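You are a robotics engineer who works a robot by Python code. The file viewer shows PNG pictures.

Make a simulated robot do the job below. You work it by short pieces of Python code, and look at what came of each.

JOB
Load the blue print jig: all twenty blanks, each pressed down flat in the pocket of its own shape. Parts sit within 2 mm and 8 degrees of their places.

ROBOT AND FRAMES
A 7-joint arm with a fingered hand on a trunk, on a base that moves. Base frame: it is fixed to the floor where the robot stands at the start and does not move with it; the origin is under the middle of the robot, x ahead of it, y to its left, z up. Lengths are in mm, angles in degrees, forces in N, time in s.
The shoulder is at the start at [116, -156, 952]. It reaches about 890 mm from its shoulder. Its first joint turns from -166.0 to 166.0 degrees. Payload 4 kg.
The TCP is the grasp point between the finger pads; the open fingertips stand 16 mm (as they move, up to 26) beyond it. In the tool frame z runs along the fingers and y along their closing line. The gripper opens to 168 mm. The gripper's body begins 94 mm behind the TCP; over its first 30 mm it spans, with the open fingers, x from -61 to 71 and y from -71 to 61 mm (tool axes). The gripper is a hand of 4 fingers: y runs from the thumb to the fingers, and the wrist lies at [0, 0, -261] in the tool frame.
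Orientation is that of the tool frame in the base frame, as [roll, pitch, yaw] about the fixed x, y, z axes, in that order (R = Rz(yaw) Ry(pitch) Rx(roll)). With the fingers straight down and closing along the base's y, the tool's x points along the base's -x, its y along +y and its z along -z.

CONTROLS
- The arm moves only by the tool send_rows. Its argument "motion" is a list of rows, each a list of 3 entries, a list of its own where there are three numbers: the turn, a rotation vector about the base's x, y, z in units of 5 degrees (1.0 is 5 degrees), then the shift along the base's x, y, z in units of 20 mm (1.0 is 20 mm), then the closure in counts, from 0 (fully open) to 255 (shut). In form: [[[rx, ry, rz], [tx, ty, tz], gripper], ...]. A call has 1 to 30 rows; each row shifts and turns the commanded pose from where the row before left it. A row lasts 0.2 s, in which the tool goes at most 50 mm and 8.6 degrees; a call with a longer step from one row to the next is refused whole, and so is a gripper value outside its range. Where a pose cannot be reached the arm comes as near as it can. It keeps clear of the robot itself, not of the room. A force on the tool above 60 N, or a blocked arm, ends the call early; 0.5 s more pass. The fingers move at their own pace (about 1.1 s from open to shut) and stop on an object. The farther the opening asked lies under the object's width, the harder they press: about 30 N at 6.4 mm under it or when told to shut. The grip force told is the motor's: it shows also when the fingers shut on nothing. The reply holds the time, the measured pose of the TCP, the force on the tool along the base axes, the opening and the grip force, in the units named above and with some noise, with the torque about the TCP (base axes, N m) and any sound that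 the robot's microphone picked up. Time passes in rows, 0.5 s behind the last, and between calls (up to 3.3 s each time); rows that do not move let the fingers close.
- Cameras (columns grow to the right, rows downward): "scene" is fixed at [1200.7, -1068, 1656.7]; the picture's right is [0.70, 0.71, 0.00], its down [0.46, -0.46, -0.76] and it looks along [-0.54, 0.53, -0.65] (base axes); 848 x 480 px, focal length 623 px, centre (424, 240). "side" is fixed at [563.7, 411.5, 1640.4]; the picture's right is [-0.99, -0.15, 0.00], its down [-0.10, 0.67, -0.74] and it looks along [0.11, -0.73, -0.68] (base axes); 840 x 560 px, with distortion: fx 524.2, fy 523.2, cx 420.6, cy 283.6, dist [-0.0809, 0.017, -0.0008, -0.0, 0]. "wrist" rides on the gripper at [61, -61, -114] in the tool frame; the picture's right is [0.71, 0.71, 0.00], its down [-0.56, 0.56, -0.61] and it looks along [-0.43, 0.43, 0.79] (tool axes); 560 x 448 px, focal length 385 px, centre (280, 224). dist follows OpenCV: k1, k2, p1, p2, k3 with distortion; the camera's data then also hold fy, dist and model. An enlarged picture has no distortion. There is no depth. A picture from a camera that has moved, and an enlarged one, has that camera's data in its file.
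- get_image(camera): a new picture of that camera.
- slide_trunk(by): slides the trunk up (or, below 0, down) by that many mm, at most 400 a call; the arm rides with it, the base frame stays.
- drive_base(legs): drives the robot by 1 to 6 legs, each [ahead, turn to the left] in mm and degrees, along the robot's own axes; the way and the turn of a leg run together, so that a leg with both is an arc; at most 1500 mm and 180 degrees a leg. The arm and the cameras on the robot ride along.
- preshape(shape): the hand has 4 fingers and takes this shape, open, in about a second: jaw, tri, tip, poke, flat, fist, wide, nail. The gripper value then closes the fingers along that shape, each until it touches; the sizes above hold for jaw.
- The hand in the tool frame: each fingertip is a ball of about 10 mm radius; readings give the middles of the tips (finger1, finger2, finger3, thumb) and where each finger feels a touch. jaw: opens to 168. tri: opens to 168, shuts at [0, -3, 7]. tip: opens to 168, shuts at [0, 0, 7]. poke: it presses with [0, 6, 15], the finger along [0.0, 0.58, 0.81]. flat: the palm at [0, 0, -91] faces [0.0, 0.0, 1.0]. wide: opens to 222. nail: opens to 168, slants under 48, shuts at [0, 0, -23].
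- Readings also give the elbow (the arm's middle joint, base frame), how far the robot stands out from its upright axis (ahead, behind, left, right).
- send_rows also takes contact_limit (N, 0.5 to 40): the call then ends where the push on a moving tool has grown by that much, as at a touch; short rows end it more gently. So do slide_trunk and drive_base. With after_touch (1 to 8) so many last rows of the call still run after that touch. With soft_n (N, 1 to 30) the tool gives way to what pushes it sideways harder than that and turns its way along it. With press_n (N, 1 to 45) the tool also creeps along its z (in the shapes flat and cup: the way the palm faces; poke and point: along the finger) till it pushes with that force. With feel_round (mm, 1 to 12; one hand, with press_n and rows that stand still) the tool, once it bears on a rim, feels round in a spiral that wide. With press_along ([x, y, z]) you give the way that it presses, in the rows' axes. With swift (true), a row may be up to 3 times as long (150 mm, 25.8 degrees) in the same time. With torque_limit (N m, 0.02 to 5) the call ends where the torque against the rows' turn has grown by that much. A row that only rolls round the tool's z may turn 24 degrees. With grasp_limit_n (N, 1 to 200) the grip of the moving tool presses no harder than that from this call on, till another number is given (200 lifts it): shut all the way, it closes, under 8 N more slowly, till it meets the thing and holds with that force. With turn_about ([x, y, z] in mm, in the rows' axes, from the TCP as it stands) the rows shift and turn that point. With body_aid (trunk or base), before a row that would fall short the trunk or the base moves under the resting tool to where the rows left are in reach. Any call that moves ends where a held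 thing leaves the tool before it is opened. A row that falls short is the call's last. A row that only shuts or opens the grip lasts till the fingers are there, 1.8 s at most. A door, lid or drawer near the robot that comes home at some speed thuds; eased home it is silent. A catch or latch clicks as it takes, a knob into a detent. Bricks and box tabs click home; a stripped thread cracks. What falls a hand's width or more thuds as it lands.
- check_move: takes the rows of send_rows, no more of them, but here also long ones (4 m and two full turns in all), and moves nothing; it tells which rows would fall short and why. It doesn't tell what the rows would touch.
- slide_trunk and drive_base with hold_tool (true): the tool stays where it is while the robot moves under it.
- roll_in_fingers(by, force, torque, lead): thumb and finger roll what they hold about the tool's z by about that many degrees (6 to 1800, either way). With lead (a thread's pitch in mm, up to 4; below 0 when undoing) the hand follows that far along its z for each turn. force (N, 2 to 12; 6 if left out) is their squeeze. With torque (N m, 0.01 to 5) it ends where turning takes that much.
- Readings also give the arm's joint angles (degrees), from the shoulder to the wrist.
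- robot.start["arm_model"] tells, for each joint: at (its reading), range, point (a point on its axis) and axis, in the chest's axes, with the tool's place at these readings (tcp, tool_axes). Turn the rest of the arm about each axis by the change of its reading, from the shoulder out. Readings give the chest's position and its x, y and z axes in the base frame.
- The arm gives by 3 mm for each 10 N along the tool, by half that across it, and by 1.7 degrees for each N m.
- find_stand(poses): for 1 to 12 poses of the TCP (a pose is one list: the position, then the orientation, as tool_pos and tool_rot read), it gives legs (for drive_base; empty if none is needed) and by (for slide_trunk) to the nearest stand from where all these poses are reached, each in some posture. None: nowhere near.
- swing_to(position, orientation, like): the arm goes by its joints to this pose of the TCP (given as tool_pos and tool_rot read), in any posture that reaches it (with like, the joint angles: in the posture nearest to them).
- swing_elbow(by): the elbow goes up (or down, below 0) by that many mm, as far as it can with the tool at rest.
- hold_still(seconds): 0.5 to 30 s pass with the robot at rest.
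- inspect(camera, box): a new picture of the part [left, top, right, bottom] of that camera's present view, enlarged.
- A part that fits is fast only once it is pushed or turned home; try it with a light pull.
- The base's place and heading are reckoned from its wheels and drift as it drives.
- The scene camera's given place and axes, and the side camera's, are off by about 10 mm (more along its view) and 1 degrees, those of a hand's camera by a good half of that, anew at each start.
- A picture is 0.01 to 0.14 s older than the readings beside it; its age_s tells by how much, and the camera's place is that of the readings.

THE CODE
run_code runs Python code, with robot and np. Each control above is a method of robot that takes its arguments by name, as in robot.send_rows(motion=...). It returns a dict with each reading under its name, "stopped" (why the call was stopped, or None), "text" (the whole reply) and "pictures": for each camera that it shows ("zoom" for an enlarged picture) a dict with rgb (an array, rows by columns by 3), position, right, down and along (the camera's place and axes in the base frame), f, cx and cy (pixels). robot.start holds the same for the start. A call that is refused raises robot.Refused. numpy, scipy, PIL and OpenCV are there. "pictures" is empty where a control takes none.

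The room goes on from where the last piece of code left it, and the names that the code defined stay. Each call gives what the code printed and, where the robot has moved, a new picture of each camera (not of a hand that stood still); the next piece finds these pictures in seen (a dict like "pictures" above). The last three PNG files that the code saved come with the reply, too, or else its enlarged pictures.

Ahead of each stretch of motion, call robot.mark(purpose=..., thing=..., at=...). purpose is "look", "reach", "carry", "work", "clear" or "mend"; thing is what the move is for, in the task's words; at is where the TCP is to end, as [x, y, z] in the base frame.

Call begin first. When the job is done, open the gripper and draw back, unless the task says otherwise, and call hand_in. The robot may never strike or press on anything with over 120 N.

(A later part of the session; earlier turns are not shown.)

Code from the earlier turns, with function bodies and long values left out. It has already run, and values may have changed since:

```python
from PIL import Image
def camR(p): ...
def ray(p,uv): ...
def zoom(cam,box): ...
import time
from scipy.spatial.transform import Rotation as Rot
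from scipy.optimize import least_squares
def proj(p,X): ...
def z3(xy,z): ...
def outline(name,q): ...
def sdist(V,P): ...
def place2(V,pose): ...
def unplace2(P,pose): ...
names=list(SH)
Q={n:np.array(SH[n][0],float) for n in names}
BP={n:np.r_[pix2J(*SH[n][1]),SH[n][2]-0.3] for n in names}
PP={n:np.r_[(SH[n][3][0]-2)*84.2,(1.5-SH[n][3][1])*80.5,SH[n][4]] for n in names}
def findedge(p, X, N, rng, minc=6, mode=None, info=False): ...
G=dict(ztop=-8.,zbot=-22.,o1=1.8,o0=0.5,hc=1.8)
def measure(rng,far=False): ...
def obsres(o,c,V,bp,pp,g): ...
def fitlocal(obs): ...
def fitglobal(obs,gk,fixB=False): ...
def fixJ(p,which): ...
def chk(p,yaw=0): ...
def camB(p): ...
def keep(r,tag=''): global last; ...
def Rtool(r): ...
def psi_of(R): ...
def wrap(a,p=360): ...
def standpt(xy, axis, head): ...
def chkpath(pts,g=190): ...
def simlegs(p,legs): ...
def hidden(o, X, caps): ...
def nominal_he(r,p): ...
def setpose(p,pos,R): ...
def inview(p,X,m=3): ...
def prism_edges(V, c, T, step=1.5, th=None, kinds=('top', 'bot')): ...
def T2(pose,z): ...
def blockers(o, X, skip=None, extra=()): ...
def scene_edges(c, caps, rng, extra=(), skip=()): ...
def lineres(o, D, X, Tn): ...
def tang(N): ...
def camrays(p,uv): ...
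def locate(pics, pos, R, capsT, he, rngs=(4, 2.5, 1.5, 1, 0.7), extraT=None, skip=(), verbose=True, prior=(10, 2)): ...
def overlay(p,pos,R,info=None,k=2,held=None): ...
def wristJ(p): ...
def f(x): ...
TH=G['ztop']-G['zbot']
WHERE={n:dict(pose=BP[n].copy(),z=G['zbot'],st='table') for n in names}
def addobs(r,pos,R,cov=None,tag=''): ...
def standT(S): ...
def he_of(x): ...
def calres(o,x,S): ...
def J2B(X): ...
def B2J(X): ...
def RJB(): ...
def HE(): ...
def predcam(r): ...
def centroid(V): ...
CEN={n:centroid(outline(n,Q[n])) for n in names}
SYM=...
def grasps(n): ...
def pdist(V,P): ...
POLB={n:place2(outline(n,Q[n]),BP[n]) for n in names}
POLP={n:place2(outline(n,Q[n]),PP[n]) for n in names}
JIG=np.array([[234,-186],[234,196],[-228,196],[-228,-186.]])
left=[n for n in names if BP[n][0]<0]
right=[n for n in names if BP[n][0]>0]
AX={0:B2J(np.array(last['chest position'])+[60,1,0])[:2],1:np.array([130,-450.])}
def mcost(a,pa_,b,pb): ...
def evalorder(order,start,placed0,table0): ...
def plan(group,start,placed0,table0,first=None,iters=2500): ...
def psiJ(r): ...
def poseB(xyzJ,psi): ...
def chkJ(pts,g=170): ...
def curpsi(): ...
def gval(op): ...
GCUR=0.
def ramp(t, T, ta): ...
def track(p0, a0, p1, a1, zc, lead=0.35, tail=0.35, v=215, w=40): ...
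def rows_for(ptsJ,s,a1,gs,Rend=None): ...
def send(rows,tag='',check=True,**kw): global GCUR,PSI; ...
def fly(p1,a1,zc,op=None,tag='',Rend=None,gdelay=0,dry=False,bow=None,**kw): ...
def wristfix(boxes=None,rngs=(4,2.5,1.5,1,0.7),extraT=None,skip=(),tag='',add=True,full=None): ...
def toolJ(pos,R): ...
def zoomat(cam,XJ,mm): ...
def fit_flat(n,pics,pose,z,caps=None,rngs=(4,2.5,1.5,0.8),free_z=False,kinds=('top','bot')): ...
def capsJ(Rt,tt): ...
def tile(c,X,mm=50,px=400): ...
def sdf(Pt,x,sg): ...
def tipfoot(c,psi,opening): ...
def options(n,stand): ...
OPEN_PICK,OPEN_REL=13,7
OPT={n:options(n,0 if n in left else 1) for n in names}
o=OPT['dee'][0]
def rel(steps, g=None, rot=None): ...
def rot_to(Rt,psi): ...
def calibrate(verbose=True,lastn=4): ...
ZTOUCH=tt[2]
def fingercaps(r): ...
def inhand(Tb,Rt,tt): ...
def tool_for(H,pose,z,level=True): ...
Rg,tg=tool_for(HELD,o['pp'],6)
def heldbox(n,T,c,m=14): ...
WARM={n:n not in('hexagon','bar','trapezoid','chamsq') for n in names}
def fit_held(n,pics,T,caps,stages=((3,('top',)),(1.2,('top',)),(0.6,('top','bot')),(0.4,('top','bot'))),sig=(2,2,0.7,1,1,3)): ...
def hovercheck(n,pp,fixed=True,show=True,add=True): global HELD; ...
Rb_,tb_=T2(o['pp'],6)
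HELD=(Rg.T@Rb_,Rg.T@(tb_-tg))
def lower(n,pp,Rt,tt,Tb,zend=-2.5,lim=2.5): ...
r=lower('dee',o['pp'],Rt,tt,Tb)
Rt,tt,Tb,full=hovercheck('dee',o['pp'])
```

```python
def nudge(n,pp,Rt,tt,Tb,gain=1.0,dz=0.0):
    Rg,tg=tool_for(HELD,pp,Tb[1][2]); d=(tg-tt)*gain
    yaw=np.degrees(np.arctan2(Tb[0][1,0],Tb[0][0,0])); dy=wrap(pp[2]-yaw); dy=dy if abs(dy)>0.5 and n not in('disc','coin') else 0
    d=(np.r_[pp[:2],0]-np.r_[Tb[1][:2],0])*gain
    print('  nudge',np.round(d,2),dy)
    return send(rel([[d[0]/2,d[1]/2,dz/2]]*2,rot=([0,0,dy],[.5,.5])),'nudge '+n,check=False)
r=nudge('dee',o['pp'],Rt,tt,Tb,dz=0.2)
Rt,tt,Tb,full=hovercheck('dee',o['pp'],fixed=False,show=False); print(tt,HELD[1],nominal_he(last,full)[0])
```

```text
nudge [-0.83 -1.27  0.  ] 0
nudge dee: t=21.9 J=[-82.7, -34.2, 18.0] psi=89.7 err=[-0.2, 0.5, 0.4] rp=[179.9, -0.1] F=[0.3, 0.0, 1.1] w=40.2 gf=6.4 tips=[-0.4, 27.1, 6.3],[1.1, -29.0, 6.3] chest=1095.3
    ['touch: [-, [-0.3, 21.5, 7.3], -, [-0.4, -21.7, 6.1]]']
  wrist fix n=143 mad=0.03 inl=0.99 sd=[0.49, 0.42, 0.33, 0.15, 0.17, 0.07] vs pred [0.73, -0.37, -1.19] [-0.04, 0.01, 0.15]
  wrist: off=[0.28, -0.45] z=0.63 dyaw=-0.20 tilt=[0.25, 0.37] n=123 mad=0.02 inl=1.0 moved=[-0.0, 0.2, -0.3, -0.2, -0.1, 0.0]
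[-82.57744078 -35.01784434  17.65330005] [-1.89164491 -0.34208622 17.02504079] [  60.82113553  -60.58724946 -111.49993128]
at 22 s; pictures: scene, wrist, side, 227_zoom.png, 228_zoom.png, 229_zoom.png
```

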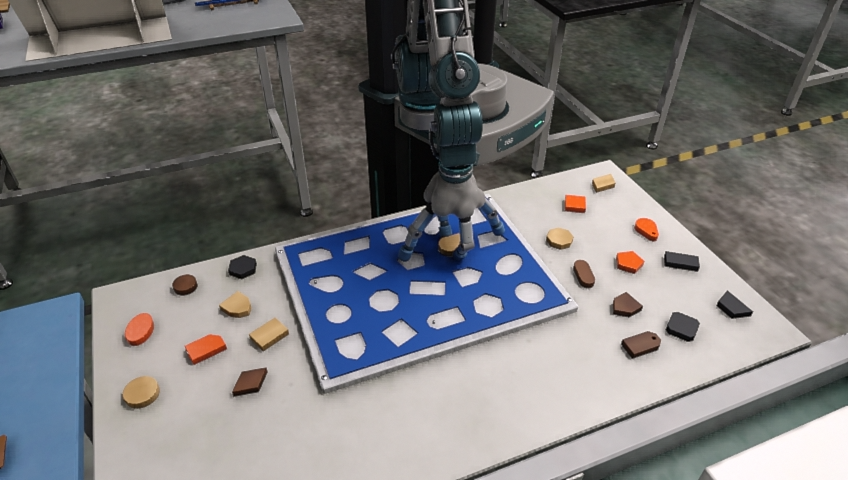

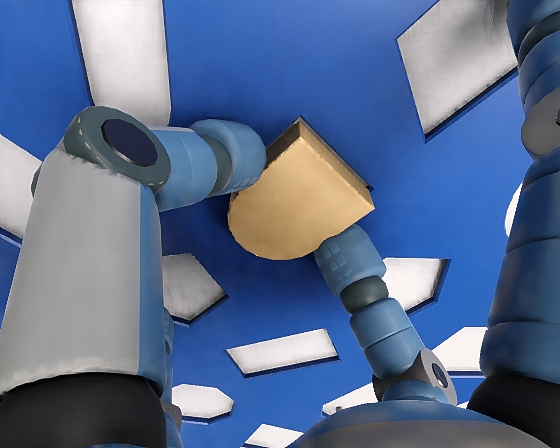

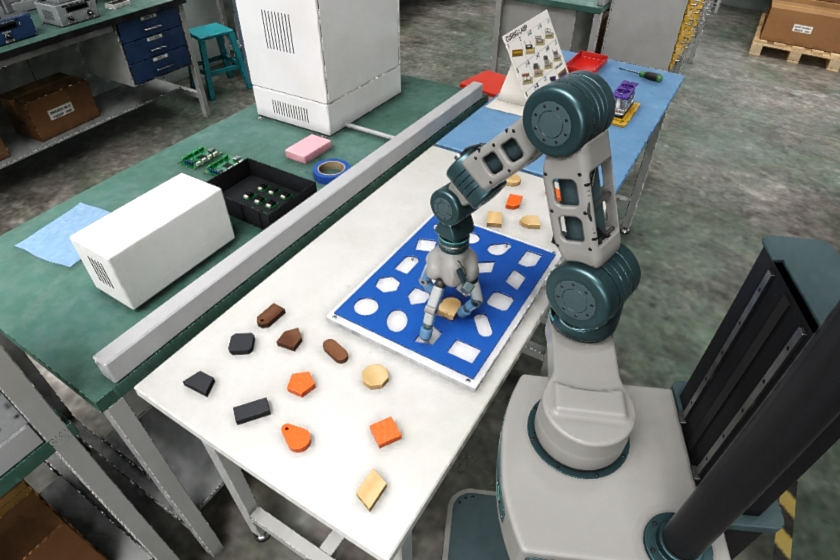

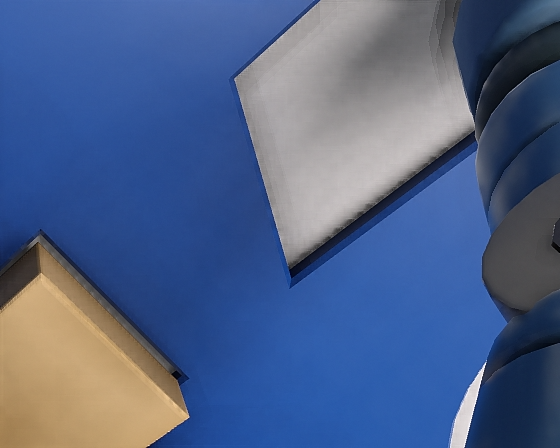

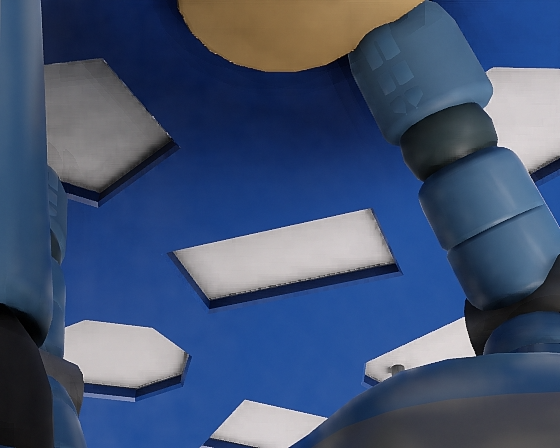

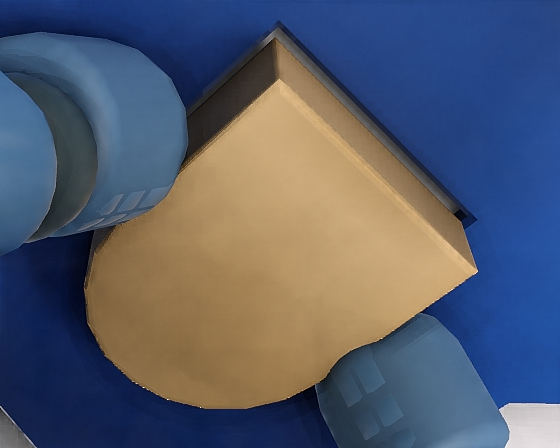

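```python
def blank_state(n,pp,show=True,wrist=True,z0=-4):
    pics=[zoomat('scene',np.r_[pp[:2],4],85),zoomat('side',np.r_[pp[:2],4],85)]
    old=WHERE[n]; WHERE[n]=dict(pose=np.array(pp,float),z=z0,st='placed')
    pos,R,info,wp_,full=wristfix([[0,0,280,224],[280,0,560,224],[140,224,420,448]],skip=(n,),tag=n+' in',add=False)
    Rt,tt=toolJ(pos,R); T=T2(pp,z0)
    wc=setpose(zoom('wrist',heldbox(n,T,setpose(full,pos,R),20)),pos,R); pics=[wc]+pics
    T,h=fit_held(n,pics,T,capsJ(Rt,tt),stages=((3,('top',)),(1.5,('top',)),(0.8,('top',)),(0.5,('top',))),sig=(2,2,10,10,10,3))
    yaw=np.degrees(np.arctan2(T[0][1,0],T[0][0,0])); top=T[1]+T[0][:,2]*TH
    print(f"  {n} in pocket: off={np.round(top[:2]-pp[:2],2).tolist()} top={top[2]:.2f} dyaw={wrap(yaw-pp[2]):.2f} tilt={np.round(np.degrees(T[0][:2,2]),2).tolist()} n={h['n']} mad={h['mad']} inl={h['inl']}")
    if show:
        ims=[overlay(wc,pos,R,None,1,held=(n,T))]
        for c in pics[1:]:
            t=tile(c,T[1]+[0,0,6],90,224); ims.append(t['rgb'])
        Image.fromarray(np.hstack([ims[0],np.vstack(ims[1:])])).save('s1.png')
    return T,Rt,tt
robot.mark(purpose='work',thing='D-shaped blank',at=J2B(np.r_[o['cp'],27]).round(0).tolist())
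g_=gval(o['w']+OPEN_REL)
r=send(rel([[0,0,0],[0,0,3],[0,0,6],[0,0,5]],g=g_),'release',check=False); print(r['fingertips'])
T,Rt,tt=blank_state('dee',o['pp']); print(tt)
```

```text
release: t=23.8 J=[-80.6, -33.5, 33.3] psi=89.7 err=[-0.2, -2.2, 1.2] rp=[179.9, -0.1] F=[-0.6, -0.3, 1.2] w=50.3 gf=0.1 tips=[0.1, 33.5, 6.5],[-0.7, -33.7, 5.9] chest=1095.3
[[123.1, 0.4, -12.2], [0.1, 33.5, 6.5], [-122.9, 0.0, -12.1], [-0.7, -33.7, 5.9]]
  wrist fix n=214 mad=0.03 inl=0.97 sd=[0.27, 0.31, 0.26, 0.1, 0.08, 0.05] vs pred [-0.23, -1.14, -1.81] [-0.07, 0.03, 0.16]
  dee in pocket: off=[-0.09, 0.55] top=8.80 dyaw=-0.35 tilt=[0.09, 0.92] n=240 mad=0.07 inl=1.0
[-81.48940442 -35.15592309  32.29205278]
at 24 s; pictures: scene, wrist, side, s1.png
```

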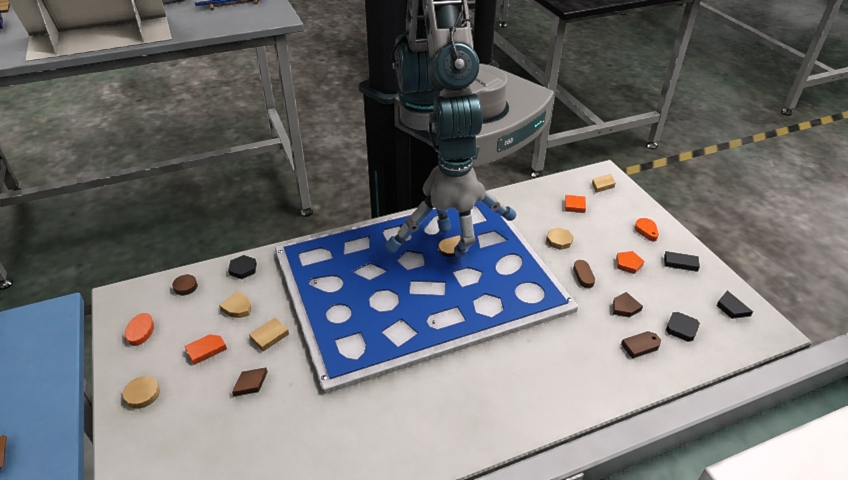

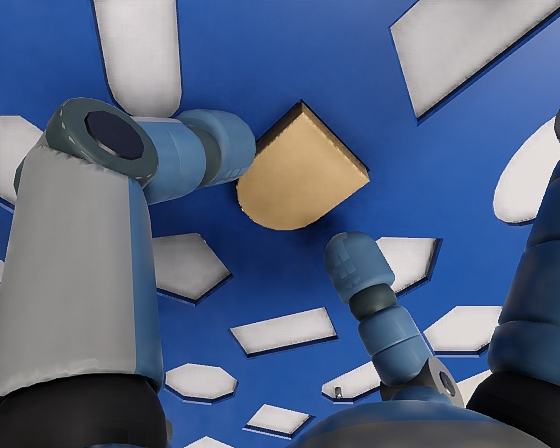

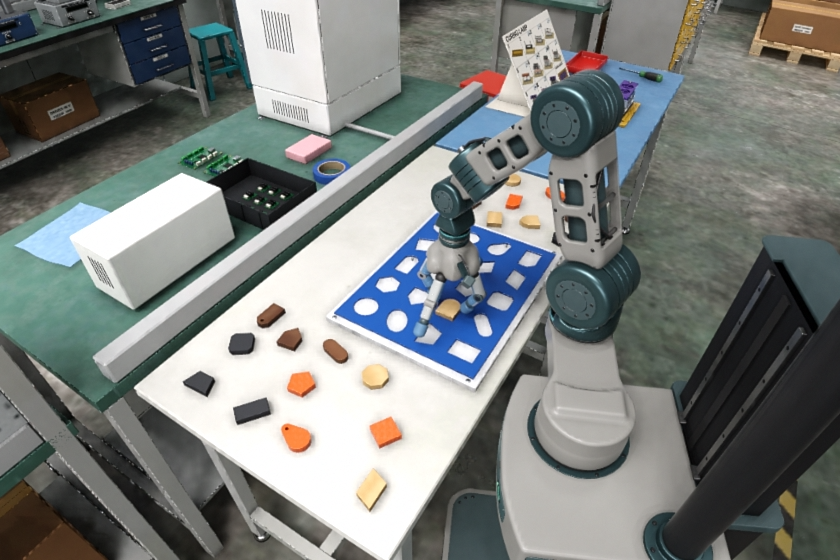

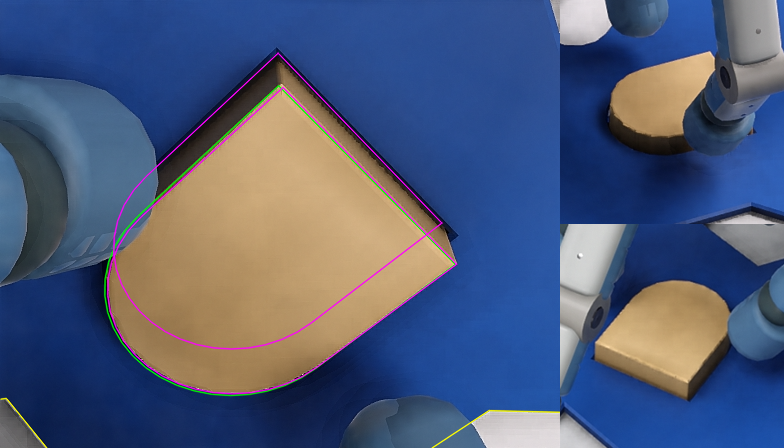

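```python
robot.mark(purpose='work',thing='D-shaped blank',at=J2B(np.r_[o['cp'],26]).round(0).tolist())
g_=gval(8)
r=send(rel([[0,0,0],[0,0,-2],[0,0,-2]]+[[0,0,-1.5]]*7,g=g_),'press',check=False,contact_limit=7); print(r['fingertips'])
T,Rt,tt=blank_state('dee',o['pp']); print(tt)
```

```text
press: t=26.4 J=[-82.4, -34.6, 26.4] psi=89.7 err=[-0.3, 2.1, 7.6] rp=[179.9, -0.1] F=[-0.1, -0.3, 4.3] w=8.6 gf=0.1 tips=[-0.4, 13.4, 6.6],[-0.1, -14.2, 6.5] chest=1095.3 STOP stopped in row 8: the force on the tool changed by as much as was asked; the commanded pose now lies on the row's line, as far along as the tool got
    ['touch: [-, [1.4, 14.3, 18.3], -, [1.7, -14.5, 18.5]]']
[[124.0, -0.4, -13.0], [-0.4, 13.4, 6.6], [-124.0, 0.2, -13.1], [-0.1, -14.2, 6.5]]
  wrist fix n=181 mad=0.03 inl=0.99 sd=[0.29, 0.32, 0.25, 0.1, 0.08, 0.05] vs pred [0.97, -0.77, -0.2] [-0.08, 0.02, 0.17]
  dee in pocket: off=[-0.66, -1.07] top=9.03 dyaw=-0.98 tilt=[-0.2, -3.89] n=78 mad=0.07 inl=1.0
[-82.09961182 -35.89213684  26.95286412]
at 28 s; pictures: scene, wrist, side, s1.png
```

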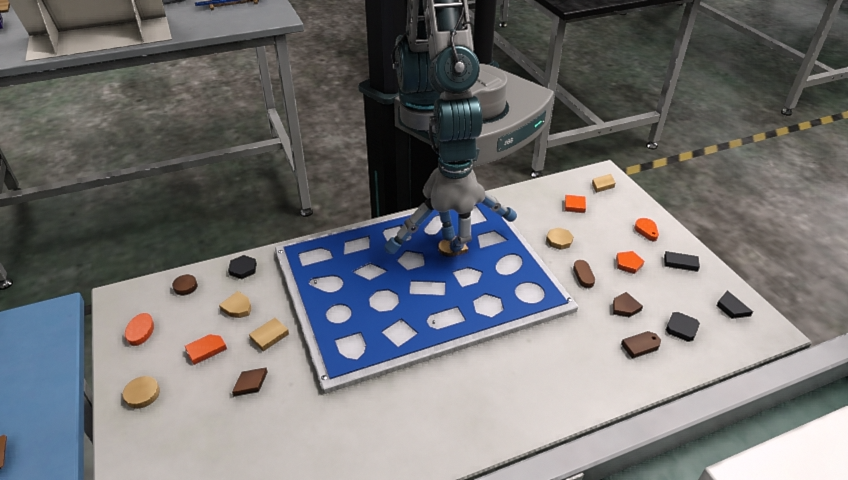

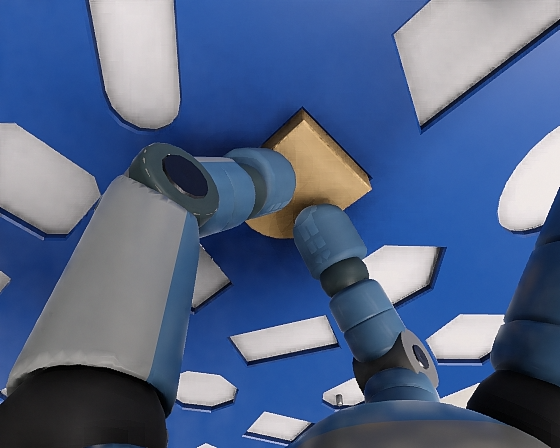

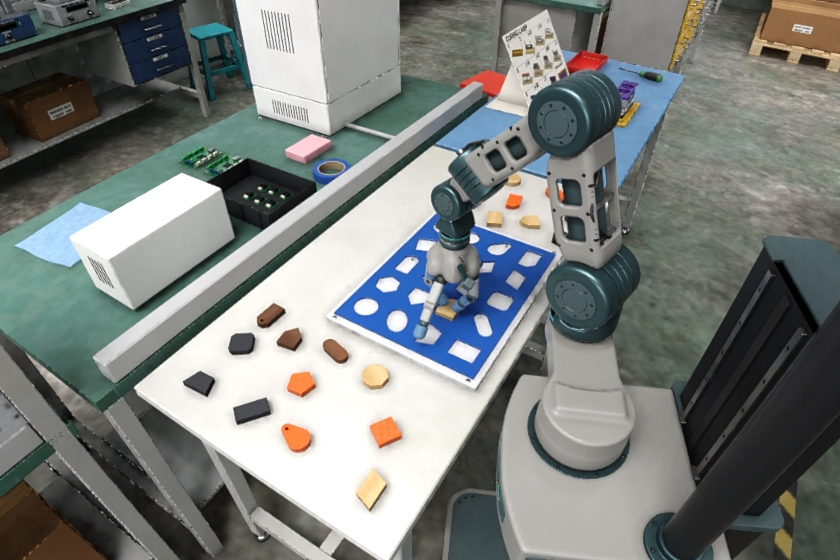

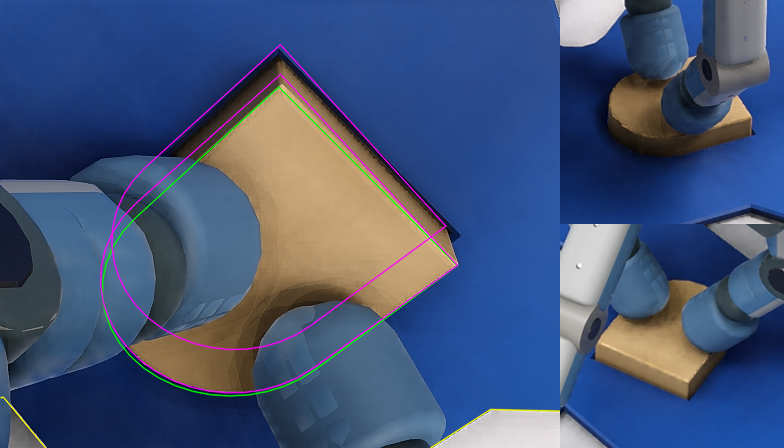

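```python
WHERE['dee']=dict(pose=PP['dee'].copy(),z=8.9-TH,st='placed')
RP=12.3
def reach_out(V,c,u):
    # how far out the pad's inner face stands when the pad touches the outline along u
    t=np.linspace(15,60,451); d=pdist(V,c+t[:,None]*u); i=np.argmax(d>RP); p=c+t[i]*u
    e=0.05; g=np.array([pdist(V,(p+[e,0])[None])[0]-d[i],pdist(V,(p+[0,e])[None])[0]-d[i]]); g/=np.linalg.norm(g)
    return t[i]-RP,np.degrees(np.arctan2(u[0]*g[1]-u[1]*g[0],u@g))
U=lambda a: np.array([np.cos(np.radians(a)),np.sin(np.radians(a))])
def jawinfo(n,phi):
    V=outline(n,Q[n]); c=CEN[n].copy()
    for it in range(3):
        rr=[reach_out(V,c,U(phi+90*k)) for k in range(4)]
        k=0 if rr[0][0]+rr[2][0]>rr[1][0]+rr[3][0] else 1
        c=c+U(phi+90*k)*(rr[k][0]-rr[k+2][0])/2
        c=c+U(phi+90*(1-k))*(rr[1-k][0]-rr[3-k][0])/2
    rr=[reach_out(V,c,U(phi+90*k)) for k in range(4)]
    return c,np.array([x[0] for x in rr]),np.array([x[1] for x in rr])
for n in names:
    if n=='dee': continue
    out=[]
    for phi in np.arange(0,90,7.5):
        c,d,ang=jawinfo(n,phi); ro=d.max()
        cb=place2(c,BP[n]); cp=place2(c,PP[n])
        pb=np.array([cb+U(BP[n][2]+phi+90*k)*(ro+4+13.5) for k in range(4)]); pp_=np.array([cp+U(PP[n][2]+phi+90*k)*(ro+2.5+13.5) for k in range(4)])
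        ct=min([(pdist(POLB[m],pb).min()-RP,m) for m in names if m not in(n,'dee')]+[(pdist(JIG,pb).min()-RP,'JIG')]); cj=min((pdist(POLP[m],pp_).min()-RP,m) for m in names if m!=n)
        if phi%15==0: out.append(f"{phi:.0f}:a{np.abs(ang).max():.0f} t{ct[0]:.0f} j{cj[0]:.0f}{cj[1][:4] if cj[0]<1 else ''}")
    print(n,' | '.join(out))
```

```text
disc 0:a0 t36 j3 | 15:a0 t32 j4 | 30:a0 t33 j9 | 45:a0 t38 j18 | 60:a0 t45 j13 | 75:a0 t44 j5
hexagon 0:a0 t17 j-1tag | 15:a15 t23 j6 | 30:a0 t27 j14 | 45:a15 t19 j6 | 60:a0 t12 j-1tag | 75:a15 t18 j-0tag
tag 0:a0 t1 j-0hexa | 15:a15 t1 j-1squa | 30:a30 t12 j7 | 45:a35 t19 j13 | 60:a30 t8 j1 | 75:a15 t4 j-3bar
square 0:a0 t39 j7 | 15:a15 t35 j14 | 30:a30 t24 j17 | 45:a0 t15 j5 | 60:a30 t20 j-1tag | 75:a15 t30 j3
shield 0:a0 t17 j6 | 15:a18 t21 j4 | 30:a30 t19 j10 | 45:a19 t13 j18 | 60:a30 t23 j10 | 75:a18 t20 j7
ellipse 0:a0 t42 j7 | 15:a12 t51 j17 | 30:a16 t52 j9 | 45:a15 t46 j4 | 60:a16 t39 j-2disc | 75:a12 t37 j-1disc
house 0:a0 t14 j-3bar | 15:a29 t17 j1 | 30:a30 t20 j5 | 45:a17 t21 j12 | 60:a30 t17 j8 | 75:a29 t14 j1bar
bar 0:a0 t21 j3 | 15:a15 t14 j-2pent | 30:a30 t10 j-5pent | 45:a45 t16 j4 | 60:a30 t17 j8 | 75:a15 t30 j13
octagon 0:a0 t22 j-2bar | 15:a8 t29 j4 | 30:a8 t32 j13 | 45:a0 t23 j15 | 60:a7 t19 j4 | 75:a8 t20 j-4bar
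coin 0:a0 t30 j6 | 15:a0 t32 j7 | 30:a0 t38 j11 | 45:a0 t37 j17 | 60:a0 t40 j11 | 75:a0 t33 j7
trapezoid 0:a18 t31 j0rect | 15:a33 t34 j0rect | 30:a30 t41 j2 | 45:a45 t51 j15 | 60:a30 t40 j5 | 75:a33 t33 j0rect
pentagon 0:a18 t27 j0cham | 15:a21 t35 j3 | 30:a16 t23 j10 | 45:a11 t14 j10 | 60:a16 t12 j3 | 75:a21 t18 j3
rhombus 0:a0 t28 j1octa | 15:a41 t17 j-3octa | 30:a26 t16 j6 | 45:a11 t18 j13 | 60:a26 t21 j18 | 75:a41 t29 j14
drop 0:a17 t14 j8 | 15:a20 t23 j3 | 30:a39 t38 j1 | 45:a24 t40 j-1rhom | 60:a39 t33 j3 | 75:a20 t19 j16
rect 0:a0 t7 j3 | 15:a15 t12 j7 | 30:a30 t9 j9 | 45:a26 t3 j16 | 60:a30 t-1 j4 | 75:a15 t3 j1stad
stadium 0:a0 t4 j11 | 15:a15 t4 j11 | 30:a30 t9 j6 | 45:a29 t18 j8 | 60:a30 t20 j3 | 75:a15 t10 j4
chamsq 0:a0 t15 j0pent | 15:a15 t23 j4 | 30:a13 t12 j12 | 45:a0 t2 j14 | 60:a13 t-0 j3 | 75:a15 t7 j2
para 0:a19 t31 j1 | 15:a34 t20 j-3cutr | 30:a30 t15 j1cutr | 45:a45 t27 j15 | 60:a30 t40 j14 | 75:a15 t42 j6
cutrect 0:a0 t18 j1 | 15:a16 t25 j7 | 30:a30 t24 j14 | 45:a45 t24 j18 | 60:a30 t13 j1para | 75:a15 t12 j-3para
at 28 s; pictures: none, as the robot has not moved
```

```python
NOMPHI=dict(disc=np.arange(0,90,7.5),coin=np.arange(0,90,7.5),hexagon=[15,22.5,30,37.5,45,75],octagon=[18,22.5,27,63,67.5,72],pentagon=[9,27,36,45,54,63,81],rhombus=[40,45,50])
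JI={}
def jawopts(n,stand):
    out=[]; lo,hi=(-120,150)
    for phi in NOMPHI.get(n,[-7.5,-4,0,4,7.5]):
        if (n,phi) not in JI: JI[n,phi]=jawinfo(n,phi)
        c,dd,ang=JI[n,phi]; ro=dd.max(); cb=place2(c,BP[n])
        pb=np.array([cb+U(BP[n][2]+phi+90*k)*(ro+4+13.5) for k in range(4)])
        if pdist(JIG,pb).min()-RP<2: continue
        mt={m:pdist(POLB[m],pb).min()-RP for m in names if m!=n and np.linalg.norm(BP[m][:2]-cb)<140}
        for k in range(360//SYM[n]):
            d=wrap(PP[n][2]-BP[n][2]+k*SYM[n])
            for d in([d] if abs(d)<160 else [d,d-360*np.sign(d)]):
                if SYM[n]<180 and abs(d)>max(SYM[n]*.75,31): continue
                if SYM[n]==180 and abs(d)>120: continue
                pp=np.r_[PP[n][:2],BP[n][2]+d]; cp=place2(c,pp)
                pq=np.array([cp+U(pp[2]+phi+90*j)*(ro+2.5+13.5) for j in range(4)])
                mj={m:pdist(POLP[m],pq).min()-RP for m in names if m!=n and np.linalg.norm(PP[m][:2]-cp)<140}
                ab=np.degrees(np.arctan2(*(cb-AX[stand])[::-1])); ap=np.degrees(np.arctan2(*(cp-AX[stand])[::-1]))
                for m in range(-5,6):
                    ps=BP[n][2]+phi+90*m
                    if not(lo<ps-ab<hi and lo<ps+d-ap<hi): continue
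                    wy=dd[m%2]+dd[m%2+2]; wx=dd[1-m%2]+dd[3-m%2]
                    pen=np.abs(ang).max()*0.06+(1.2 if wy>wx+4 else 0)
                    out.append(dict(n=n,phi=phi,c=c,w=2*ro,wy=wy,wx=wx,d=d,ps=ps,cb=cb,cp=cp,pp=pp,mt=mt,mj=mj,pen=pen,amax=np.abs(ang).max()))
    return out
def evalorder(order,start,placed0,table0):
    st=[(0,start[0],start[1],[])]; placed=set(placed0); table=set(table0)
    for n in order:
        table.discard(n); new=[]
        for o in OPT[n]:
            mt=min([v for m,v in o['mt'].items() if m in table]+[9]); mj=min([v for m,v in o['mj'].items() if m in placed]+[9])
            if mt<2 or mj<1.5: continue
            pen=o['pen']+0.4*max(0,5-mt)+0.5*max(0,5-mj)
            c,i=min((s_[0]+mcost2(s_[1],s_[2],o['cb'],o['ps']),i) for i,s_ in enumerate(st))
            new.append((c+pen+o['cc'],o['cp'],o['ps']+o['d'],st[i][3]+[(o,mt,mj)]))
        if not new: return 1e3+20*(len(order)-order.index(n)),None
        new.sort(key=lambda z:z[0]); st=[]; seen_=set()
        for z in new:
            key=round(z[2]/25)
            if key not in seen_: seen_.add(key); st.append(z)
        st=st[:5]; placed.add(n)
    return st[0][0],st[0][3]
import math
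def mcost2(a,pa_,b,pb):
    t1=math.hypot(a[0]-b[0],a[1]-b[1])/200; t2=abs(pa_-pb)/38; return max(t1,t2)+0.25*t2+0.1*t1
def setopts(ns):
    for n in ns:
        OPT[n]=jawopts(n,0 if n in left else 1)
        for o in OPT[n]: o['cc']=mcost2(o['cb'],o['ps'],o['cp'],o['ps']+o['d'])
setopts([n for n in names if n!='dee'])
def showplan(PL):
    for o,mt,mj in PL: print(f"{o['n']:10s} phi={o['phi']:.0f} a={o['amax']:.0f} wy={o['wy']:.0f} wx={o['wx']:.0f} psi {o['ps']:.0f}->{o['ps']+o['d']:.0f} table {mt:.1f} jig {mj:.1f}")
t0=time.time()
c_,PL=plan([n for n in left if n!='dee'],(B2J(last['tool_pos'])[:2],curpsi()),['dee'],[n for n in names if n!='dee'],first='square',iters=2500); print(c_,time.time()-t0); showplan(PL)
c2,PL2=plan(right,(np.array([200,0.]),90),left,right,iters=400); print(c2); showplan(PL2)
```

```text
72.67319960906283 3.835294008255005
square     phi=0 a=0 wy=43 wx=43 psi 59->20 table 9.0 jig 9.0
house      phi=0 a=0 wy=51 wx=42 psi 10->180 table 9.0 jig 5.6
stadium    phi=0 a=0 wy=28 wx=66 psi 165->130 table 9.0 jig 9.0
drop       phi=-8 a=16 wy=39 wx=61 psi 165->52 table 9.0 jig 9.0
chamsq     phi=0 a=0 wy=48 wx=48 psi 36->-0 table 9.0 jig 6.1
octagon    phi=68 a=0 wy=50 wx=50 psi -4->-13 table 9.0 jig 7.2
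tag        phi=-8 a=8 wy=63 wx=34 psi -9->172 table 9.0 jig 3.5
trapezoid  phi=0 a=18 wy=36 wx=49 psi 185->90 table 9.0 jig 6.5
bar        phi=0 a=0 wy=32 wx=62 psi 54->65 table 9.0 jig 5.4
pentagon   phi=63 a=11 wy=51 wx=51 psi 69->45 table 9.0 jig 9.0
para       phi=-8 a=12 wy=35 wx=49 psi 84->82 table 9.0 jig 8.1
38.9617171666964
cutrect    phi=8 a=8 wy=38 wx=59 psi 111->97 table 9.0 jig 3.3
coin       phi=8 a=0 wy=43 wx=43 psi 98->97 table 9.0 jig 7.6
rect       phi=4 a=4 wy=39 wx=54 psi 117->184 table 9.0 jig 4.8
shield     phi=0 a=0 wy=44 wx=52 psi 211->180 table 9.0 jig 5.7
ellipse    phi=0 a=0 wy=42 wx=64 psi 157->120 table 9.0 jig 8.7
rhombus    phi=45 a=11 wy=38 wx=38 psi 69->25 table 9.0 jig 9.0
hexagon    phi=30 a=0 wy=49 wx=56 psi 43->45 table 9.0 jig 9.0
disc       phi=45 a=0 wy=52 wx=52 psi 45->45 table 9.0 jig 9.0
at 28 s; pictures: none, as the robot has not moved
```

```python
CMD=np.array(last['tool_pos'],float); TRK=[]
_send=send
def send(rows,tag='',check=True,**kw):
    global CMD
    r=_send(rows,tag,check,**kw); S=np.cumsum([20*np.array(x[1]) for x in rows],0)
    if r['stopped']:
        CMD=CMD+S[-1]; CMD[2]=r['tool_pos'][2]
    else: CMD=CMD+S[-1]
    return r
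def trk(tag,tt): 
    e=tt-B2J(CMD); TRK.append((tag,tt.copy(),B2J(CMD))); print(f"  tool {np.round(tt,2).tolist()} minus cmd {np.round(e,2).tolist()}")
def tiny():
    Image.fromarray(np.zeros((2,2,3),np.uint8)).save('s1.png')
def hoverpick(o,show=True):
    # locate the hand and the blank from the pause on the way in
    n=o['n']
    pos,R,info,pics,full=wristfix([[140,50,420,274],[140,224,420,448],[280,0,560,224],[0,0,280,224]],tag=n+' hover')
    Rt,tt=toolJ(pos,R); trk(n+' hover',tt)
    own=np.char.startswith(info['K'].astype(str),n+':'); k=int(own.sum()); good=float((np.abs(info['rr'][own])<0.3).mean()) if k else 0
    print(f"  {n}: {k} edge points, {good:.2f} agree; to go {np.round(o['cb']-tt[:2],1).tolist()} turn {wrap(o['ps']-psi_of(Rot.from_matrix(Rt))):.1f}")
    if show: Image.fromarray(overlay(full,pos,R,None,1)).save('s1.png')
    return Rt,tt,(k>25 and good>0.8)
def pickopen(o): return o['w']+10
def reach(o,zc=62):
    robot.mark(purpose='reach',thing=NAME[o['n']],at=J2B(np.r_[o['cb'],ZTOUCH]).round(0).tolist())
    return fly(np.r_[o['cb'],16.5],o['ps'],zc,pickopen(o),'reach '+o['n'],gdelay=1)
NAME=dict(disc='large round blank',coin='small round blank',hexagon='hexagon blank',tag='tag blank with a hole',square='square blank',shield='shield blank',ellipse='oval blank',house='house-shaped blank',bar='long rectangular blank',octagon='octagon blank',trapezoid='trapezoid blank',dee='D-shaped blank',pentagon='pentagon blank',rhombus='rhombus blank',drop='drop-shaped blank with a hole',rect='rectangular blank',stadium='round-ended blank',chamsq='square blank with cut corners',para='parallelogram blank',cutrect='blank with one cut corner')
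robot.mark(purpose='clear',thing='D-shaped blank',at=J2B(np.r_[PP['dee'][:2],55]).round(0).tolist())
r=send(rel([[0,0,5],[0,0,12],[0,0,8],[0,0,3]],g=[GCUR,GCUR,gval(60),gval(100)]),'rise',check=False)
r=keep(robot.preshape(shape='jaw'),'shape'); GCUR=0.; print(r['fingertips'])
o=PL[0][0]
r=reach(o); print(r['fingertips'])
Rt,tt,ok=hoverpick(o); print(ok)
```

```text
rise: t=29.9 J=[-82.3, -32.8, 53.3] psi=89.7 err=[1.6, -0.8, -1.3] rp=[179.9, -0.1] F=[0.0, 1.3, -0.2] w=91.1 gf=0.0 tips=[-0.1, 54.3, 7.1],[-0.1, -56.2, 7.4] chest=1095.3
[[94.2, -0.8, 6.0], [-0.3, 91.9, 6.5], [-93.4, 0.3, 6.7], [-0.2, -93.2, 6.5]]
reach square: t=34.2 J=[-397.3, -83.3, 16.4] psi=58.7 err=[-3.0, 2.1, -0.1] rp=[179.9, 0.0] F=[0.4, 0.2, -0.2] w=51.9 gf=0.1 tips=[0.1, 36.2, 7.3],[0.0, -35.7, 6.5] chest=1095.6
[[36.5, 0.0, 7.5], [0.1, 36.2, 7.3], [-35.7, 0.3, 7.0], [0.0, -35.7, 6.5]]
  wrist fix n=176 mad=0.06 inl=0.98 sd=[1.38, 2.19, 0.65, 0.77, 0.51, 0.12] vs pred [1.74, 0.16, 1.36] [0.19, 0.41, 0.15]
  tool [-397.13, -82.75, 18.13] minus cmd [-0.46, -1.13, 0.22]
  square: 157 edge points, 0.98 agree; to go [0.7, 3.0] turn -0.3
True
at 34 s; pictures: scene, wrist, side, s1.png
```

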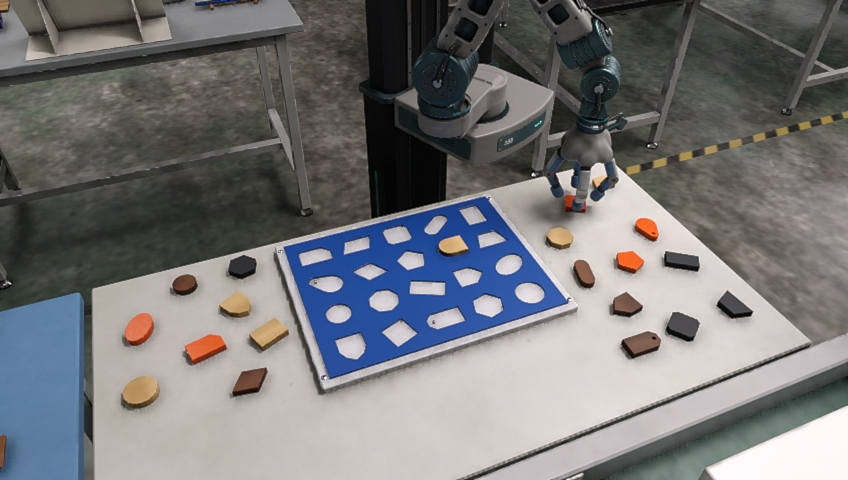

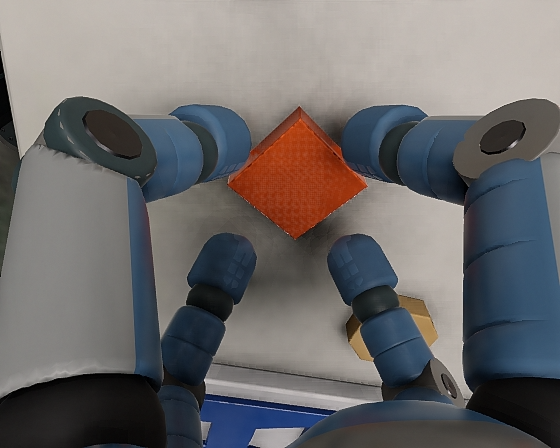

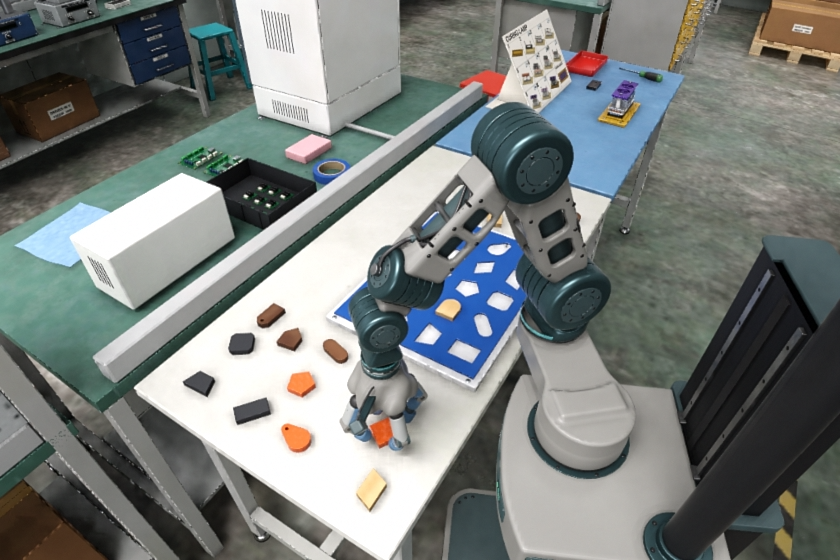

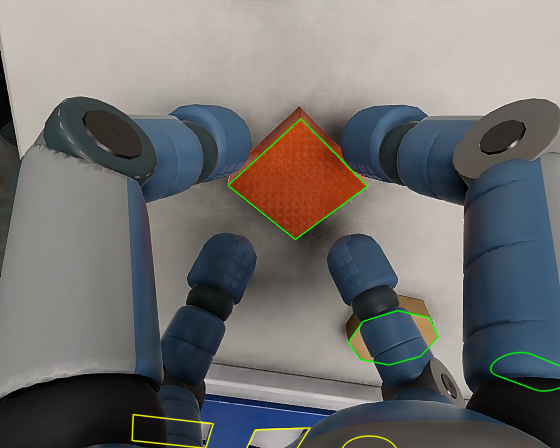

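```python
_locate=locate
def locate(pics,pos,R,capsT,he,rngs=(4,2.5,1.5,1,0.7),extraT=None,skip=(),verbose=True,prior=(3,0.12)):
    return _locate(pics,pos,R,capsT,he,rngs,extraT,skip,verbose,prior)
def trk(tag,tt,k=0.3):
    global CMD
    e=tt-B2J(CMD); TRK.append((tag,tt.copy(),B2J(CMD))); print(f"  tool {np.round(tt,2).tolist()} minus cmd {np.round(e,2).tolist()}")
    CMD=CMD+k*(J2B(tt)-CMD)
def sink(o,Rt,tt,gain=0.85):
    d=(o['cb']-tt[:2])*gain; h=tt[2]-(ZTOUCH+2.6)
    steps=[[d[0]*.55,d[1]*.55,-h*.2],[d[0]*.45,d[1]*.45,-h*.25],[0,0,-h*.25],[0,0,-h*.2],[0,0,-h*.1]]+[[0,0,-1]]*6
    rv=rot_to(Rt,o['ps']); rv[:2]*=0.5
    return send(rel(steps,rot=(rv,[.5,.5])),'sink '+o['n'],check=False,contact_limit=2.5)
def touchfix(o,skip=()):
    pos,R,info,pics,full=wristfix([[150,60,430,284],[140,224,420,448]],tag=o['n']+' touch',skip=skip)
    Rt,tt=toolJ(pos,R); trk(o['n']+' touch',tt); print('  off',np.round(tt[:2]-o['cb'],1)); return Rt,tt,pos,R,full
r=sink(o,Rt,tt)
Rt,tt,pos,R,full=touchfix(o)
r=send(rel([[0,0,0]]*2,g=255),'grip',check=False,grasp_limit_n=10); print(r['fingertips'])
full=dict(robot.get_image(camera='wrist')['pictures']['wrist'])
Tb=T2(BP[o['n']],G['zbot']); wc=setpose(zoom('wrist',heldbox(o['n'],Tb,setpose(full,pos,R))),pos,R)
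Tb,hi=fit_held(o['n'],[wc],Tb,capsJ(Rt,tt)); print(np.round(hi['x'],2),{k:v for k,v in hi.items() if k not in'xE'})
Image.fromarray(overlay(wc,pos,R,None,1,held=(o['n'],Tb))).save('s1.png')
```

```text
sink square: t=36.4 J=[-396.0, -79.4, -3.0] psi=58.7 err=[0.9, -1.2, 5.5] rp=[179.9, 0.0] F=[-0.4, -0.1, 0.3] w=51.9 gf=0.1 tips=[0.1, 36.2, 7.3],[0.0, -35.7, 6.5] chest=1095.6 STOP stopped in row 9: the force on the tool changed by as much as was asked; the commanded pose now lies on the row's line, as far along as the tool got
    ['touch: [-, -, -, [0.1, -38.1, 18.0]]']
  wrist fix n=159 mad=0.06 inl=1.00 sd=[0.45, 0.55, 0.65, 0.21, 0.23, 0.07] vs pred [0.81, -0.03, -0.0] [0.01, 0.25, 0.14]
  tool [-396.37, -79.43, -2.51] minus cmd [-0.26, -0.36, 0.52]
  off [0.1 0.3]
grip: t=37.6 J=[-396.1, -79.5, -3.4] psi=58.7 err=[0.0, 0.1, -0.4] rp=[179.8, 0.0] F=[-0.3, -0.2, -0.1] w=39.0 gf=9.6 tips=[-0.3, 28.6, 5.9],[-0.5, -28.2, 5.2] chest=1095.6
    ['touch: [[21.9, -0.3, 6.8], [-0.2, 22.2, 5.6], [-22.0, -0.4, 7.0], [0.5, -21.6, 5.6]]']
[[28.2, -1.0, 6.1], [-0.3, 28.6, 5.9], [-27.9, -0.1, 7.4], [-0.5, -28.2, 5.2]]
[ 1.01  0.14  0.76  0.1   0.56 -0.04] {'n': 79, 'mad': 0.02, 'inl': 1.0, 'sd': [0.18, 0.15, 0.28, 0.46, 0.51, 0.23]}
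at 38 s; pictures: scene, wrist, side, s1.png
```

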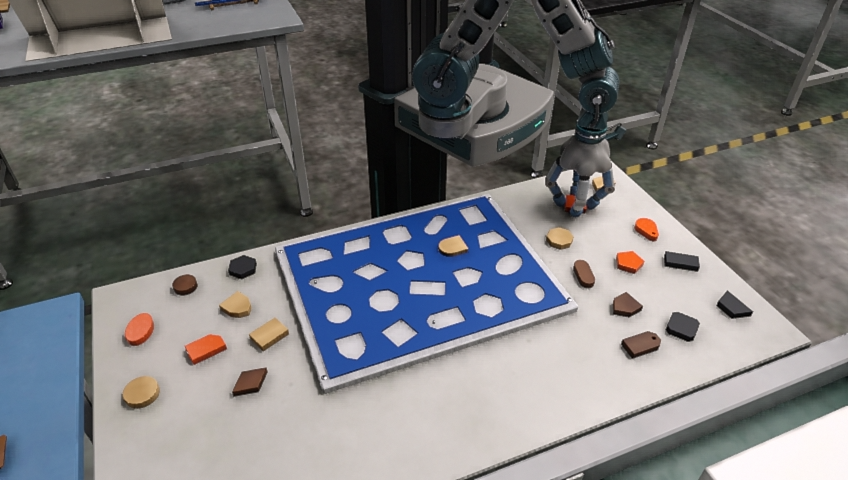

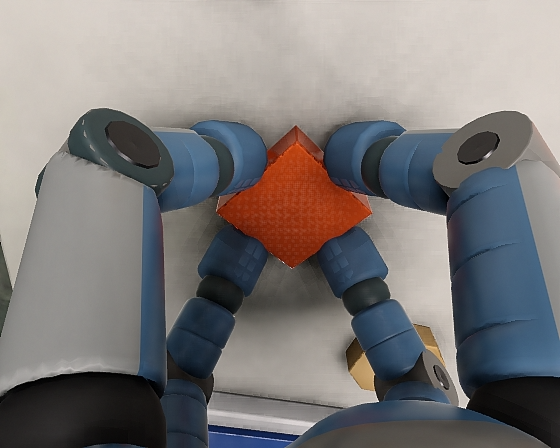

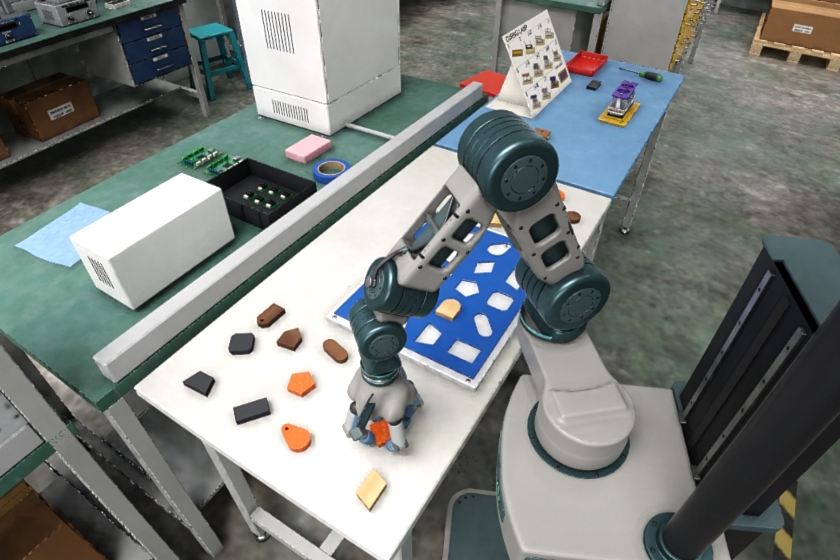

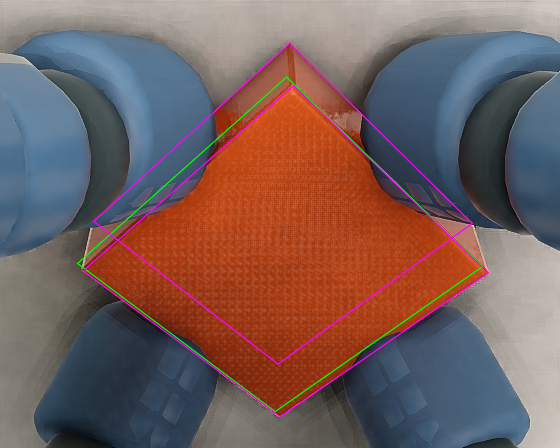

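```python
def rows_for(ptsJ,s,a1,gs,Rend=None):
    P0=CMD.copy(); R0=Rtool(last); a0=curpsi()
    R1=poseB([0,0,0],a1)[1] if Rend is None else Rend
    Rz=lambda a: Rot.from_euler('z',a,degrees=True)
    corr=(R1*(Rz(a1-a0)*R0).inv()).as_rotvec(); off=P0-np.array(last['tool_pos'])
    rows=[];Pp,Rp=P0,R0
    for p,u,g in zip(ptsJ,s,gs):
        Pn=J2B(p)+off*(1-u); Rn=Rot.from_rotvec(corr*u)*Rz((a1-a0)*u)*R0
        rows.append([(np.degrees((Rn*Rp.inv()).as_rotvec())/5).round(5).tolist(),((Pn-Pp)/20).round(5).tolist(),float(round(g,1))]); Pp,Rp=Pn,Rn
    return rows
ZH={n:3.0 for n in names}; ZH['tag']=ZH['drop']=5.5
def carry(o,zc=60):
    n=o['n']; WHERE[n]['st']='held'
    Rg,tg=tool_for(HELD,o['pp'],ZH[n]); a1=o['ps']+o['d']; a1+=wrap(psi_of(Rot.from_matrix(Rg))-a1)
    Rl=RJB().T@poseB([0,0,0],a1)[1].as_matrix(); tg=np.r_[o['pp'][:2],ZH[n]]-Rl@HELD[1]
    robot.mark(purpose='carry',thing=NAME[n],at=J2B(tg-[0,0,ZH[n]-0.5]).round(0).tolist())
    return fly(tg,a1,zc,None,'carry '+n,lead=0.4)
def hovercheck(n,pp,fixed=True,show=True,add=True):
    global HELD
    pos,R,info,pics,full=wristfix([[0,0,280,224],[280,0,560,224],[150,224,430,448]],extraT=(n,HELD),tag=n+' over',add=add)
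    Rt,tt=toolJ(pos,R); T=(Rt@HELD[0],Rt@HELD[1]+tt); caps=capsJ(Rt,tt); trk(n+' over',tt)
    wc=setpose(zoom('wrist',heldbox(n,T,setpose(full,pos,R))),pos,R)
    T1,h1=fit_held(n,[wc],T,caps); fx=[]
    def rep(T,h,lab):
        yaw=np.degrees(np.arctan2(T[0][1,0],T[0][0,0]))
        print(f"  {lab}: off={np.round(T[1][:2]-pp[:2],2).tolist()} z={T[1][2]:.2f} dyaw={wrap(yaw-pp[2]):.2f} tilt={np.round(np.degrees(T[0][:2,2]),2).tolist()} n={h['n']} mad={h['mad']} inl={h['inl']} moved={np.round(h['x'],1).tolist()}")
    rep(T1,h1,'wrist')
    if fixed:
        fx=[zoomat('scene',T1[1]+[0,0,6],85),zoomat('side',T1[1]+[0,0,6],85)]
        T1,h1=fit_held(n,[wc]+fx,T1,caps,stages=((1,('top',)),(0.6,('top','bot')),(0.4,('top','bot'))),sig=(1,1,1.5,1.5,1.5,2)); rep(T1,h1,'all  ')
    HELD=inhand(T1,Rt,tt)
    ims=[overlay(wc,pos,R,None,1,held=(n,T1))]
    for c in fx:
        t=tile(c,T1[1]+[0,0,6],90,224); ims.append(overlay(t,t['position'],camR(t),None,1,held=(n,T1)))
    Image.fromarray(np.hstack([ims[0],np.vstack(ims[1:])]) if fx else ims[0]).save('s1.png')
    print(f"  worst overhang {misfit(n,T1,pp):.2f}"); QUAL.update(h1)
    return Rt,tt,T1,full
QUAL={}
def misfit(n,T,pp):
    V=outline(n,Q[n]); X=z3(V,0)@T[0].T+T[1]; return sdist(V,unplace2(X[:,:2],np.array(pp))).max()
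HELD=inhand(Tb,Rt,tt); print(HELD[1])
r=carry(o)
Rt,tt,Tb,full=hovercheck(o['n'],o['pp']); calibrate(lastn=3)
```

```text
[1.26471912e-03 6.68678380e-01 1.74581830e+01]
carry square: t=41.9 J=[87.9, 127.2, 17.1] psi=20.3 err=[1.8, -1.1, -2.8] rp=[-179.9, 0.2] F=[-0.7, 0.2, 0.0] w=39.4 gf=9.7 tips=[-0.3, 28.6, 5.9],[-0.5, -28.2, 5.2] chest=1094.6
    ['touch: [[21.9, 0.0, 5.5], [0.0, 22.0, 6.5], [-20.9, 0.1, 5.8], [-0.2, -21.5, 5.8]]']
  wrist fix n=40 mad=0.02 inl=1.00 sd=[0.88, 0.55, 0.47, 0.19, 0.18, 0.11] vs pred [-0.8, -1.21, 0.1] [-0.02, 0.0, 0.03]
  tool [86.48, 126.24, 18.06] minus cmd [-0.97, 0.85, -2.4]
  wrist: off=[-1.01, 1.02] z=0.72 dyaw=0.18 tilt=[0.39, 0.47] n=80 mad=0.02 inl=1.0 moved=[0.0, 0.3, 0.1, 0.0, -0.1, 0.0]
  all  : off=[-0.86, 1.01] z=0.70 dyaw=0.33 tilt=[0.02, 0.76] n=158 mad=0.1 inl=0.87 moved=[0.1, -0.1, -0.0, -0.4, -0.3, 0.1]
  worst overhang 1.36
  he [-2.28, -5.04, -3.3, 0.29, 0.0, -0.33, -6.4] S [614.03, -473.09, 841.47, 0.01, 0.01, -112.52]
     square hover [ 0.47 -0.78  0.9 ] [ 0.21 -0.3   0.1 ]
     square touch [ 0.14 -0.04 -0.32] [ 0.13 -0.06  0.08]
     square over [-0.26  0.85  0.45] [-0.08  0.09 -0.03]
at 42 s; pictures: scene, wrist, side, s1.png
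```

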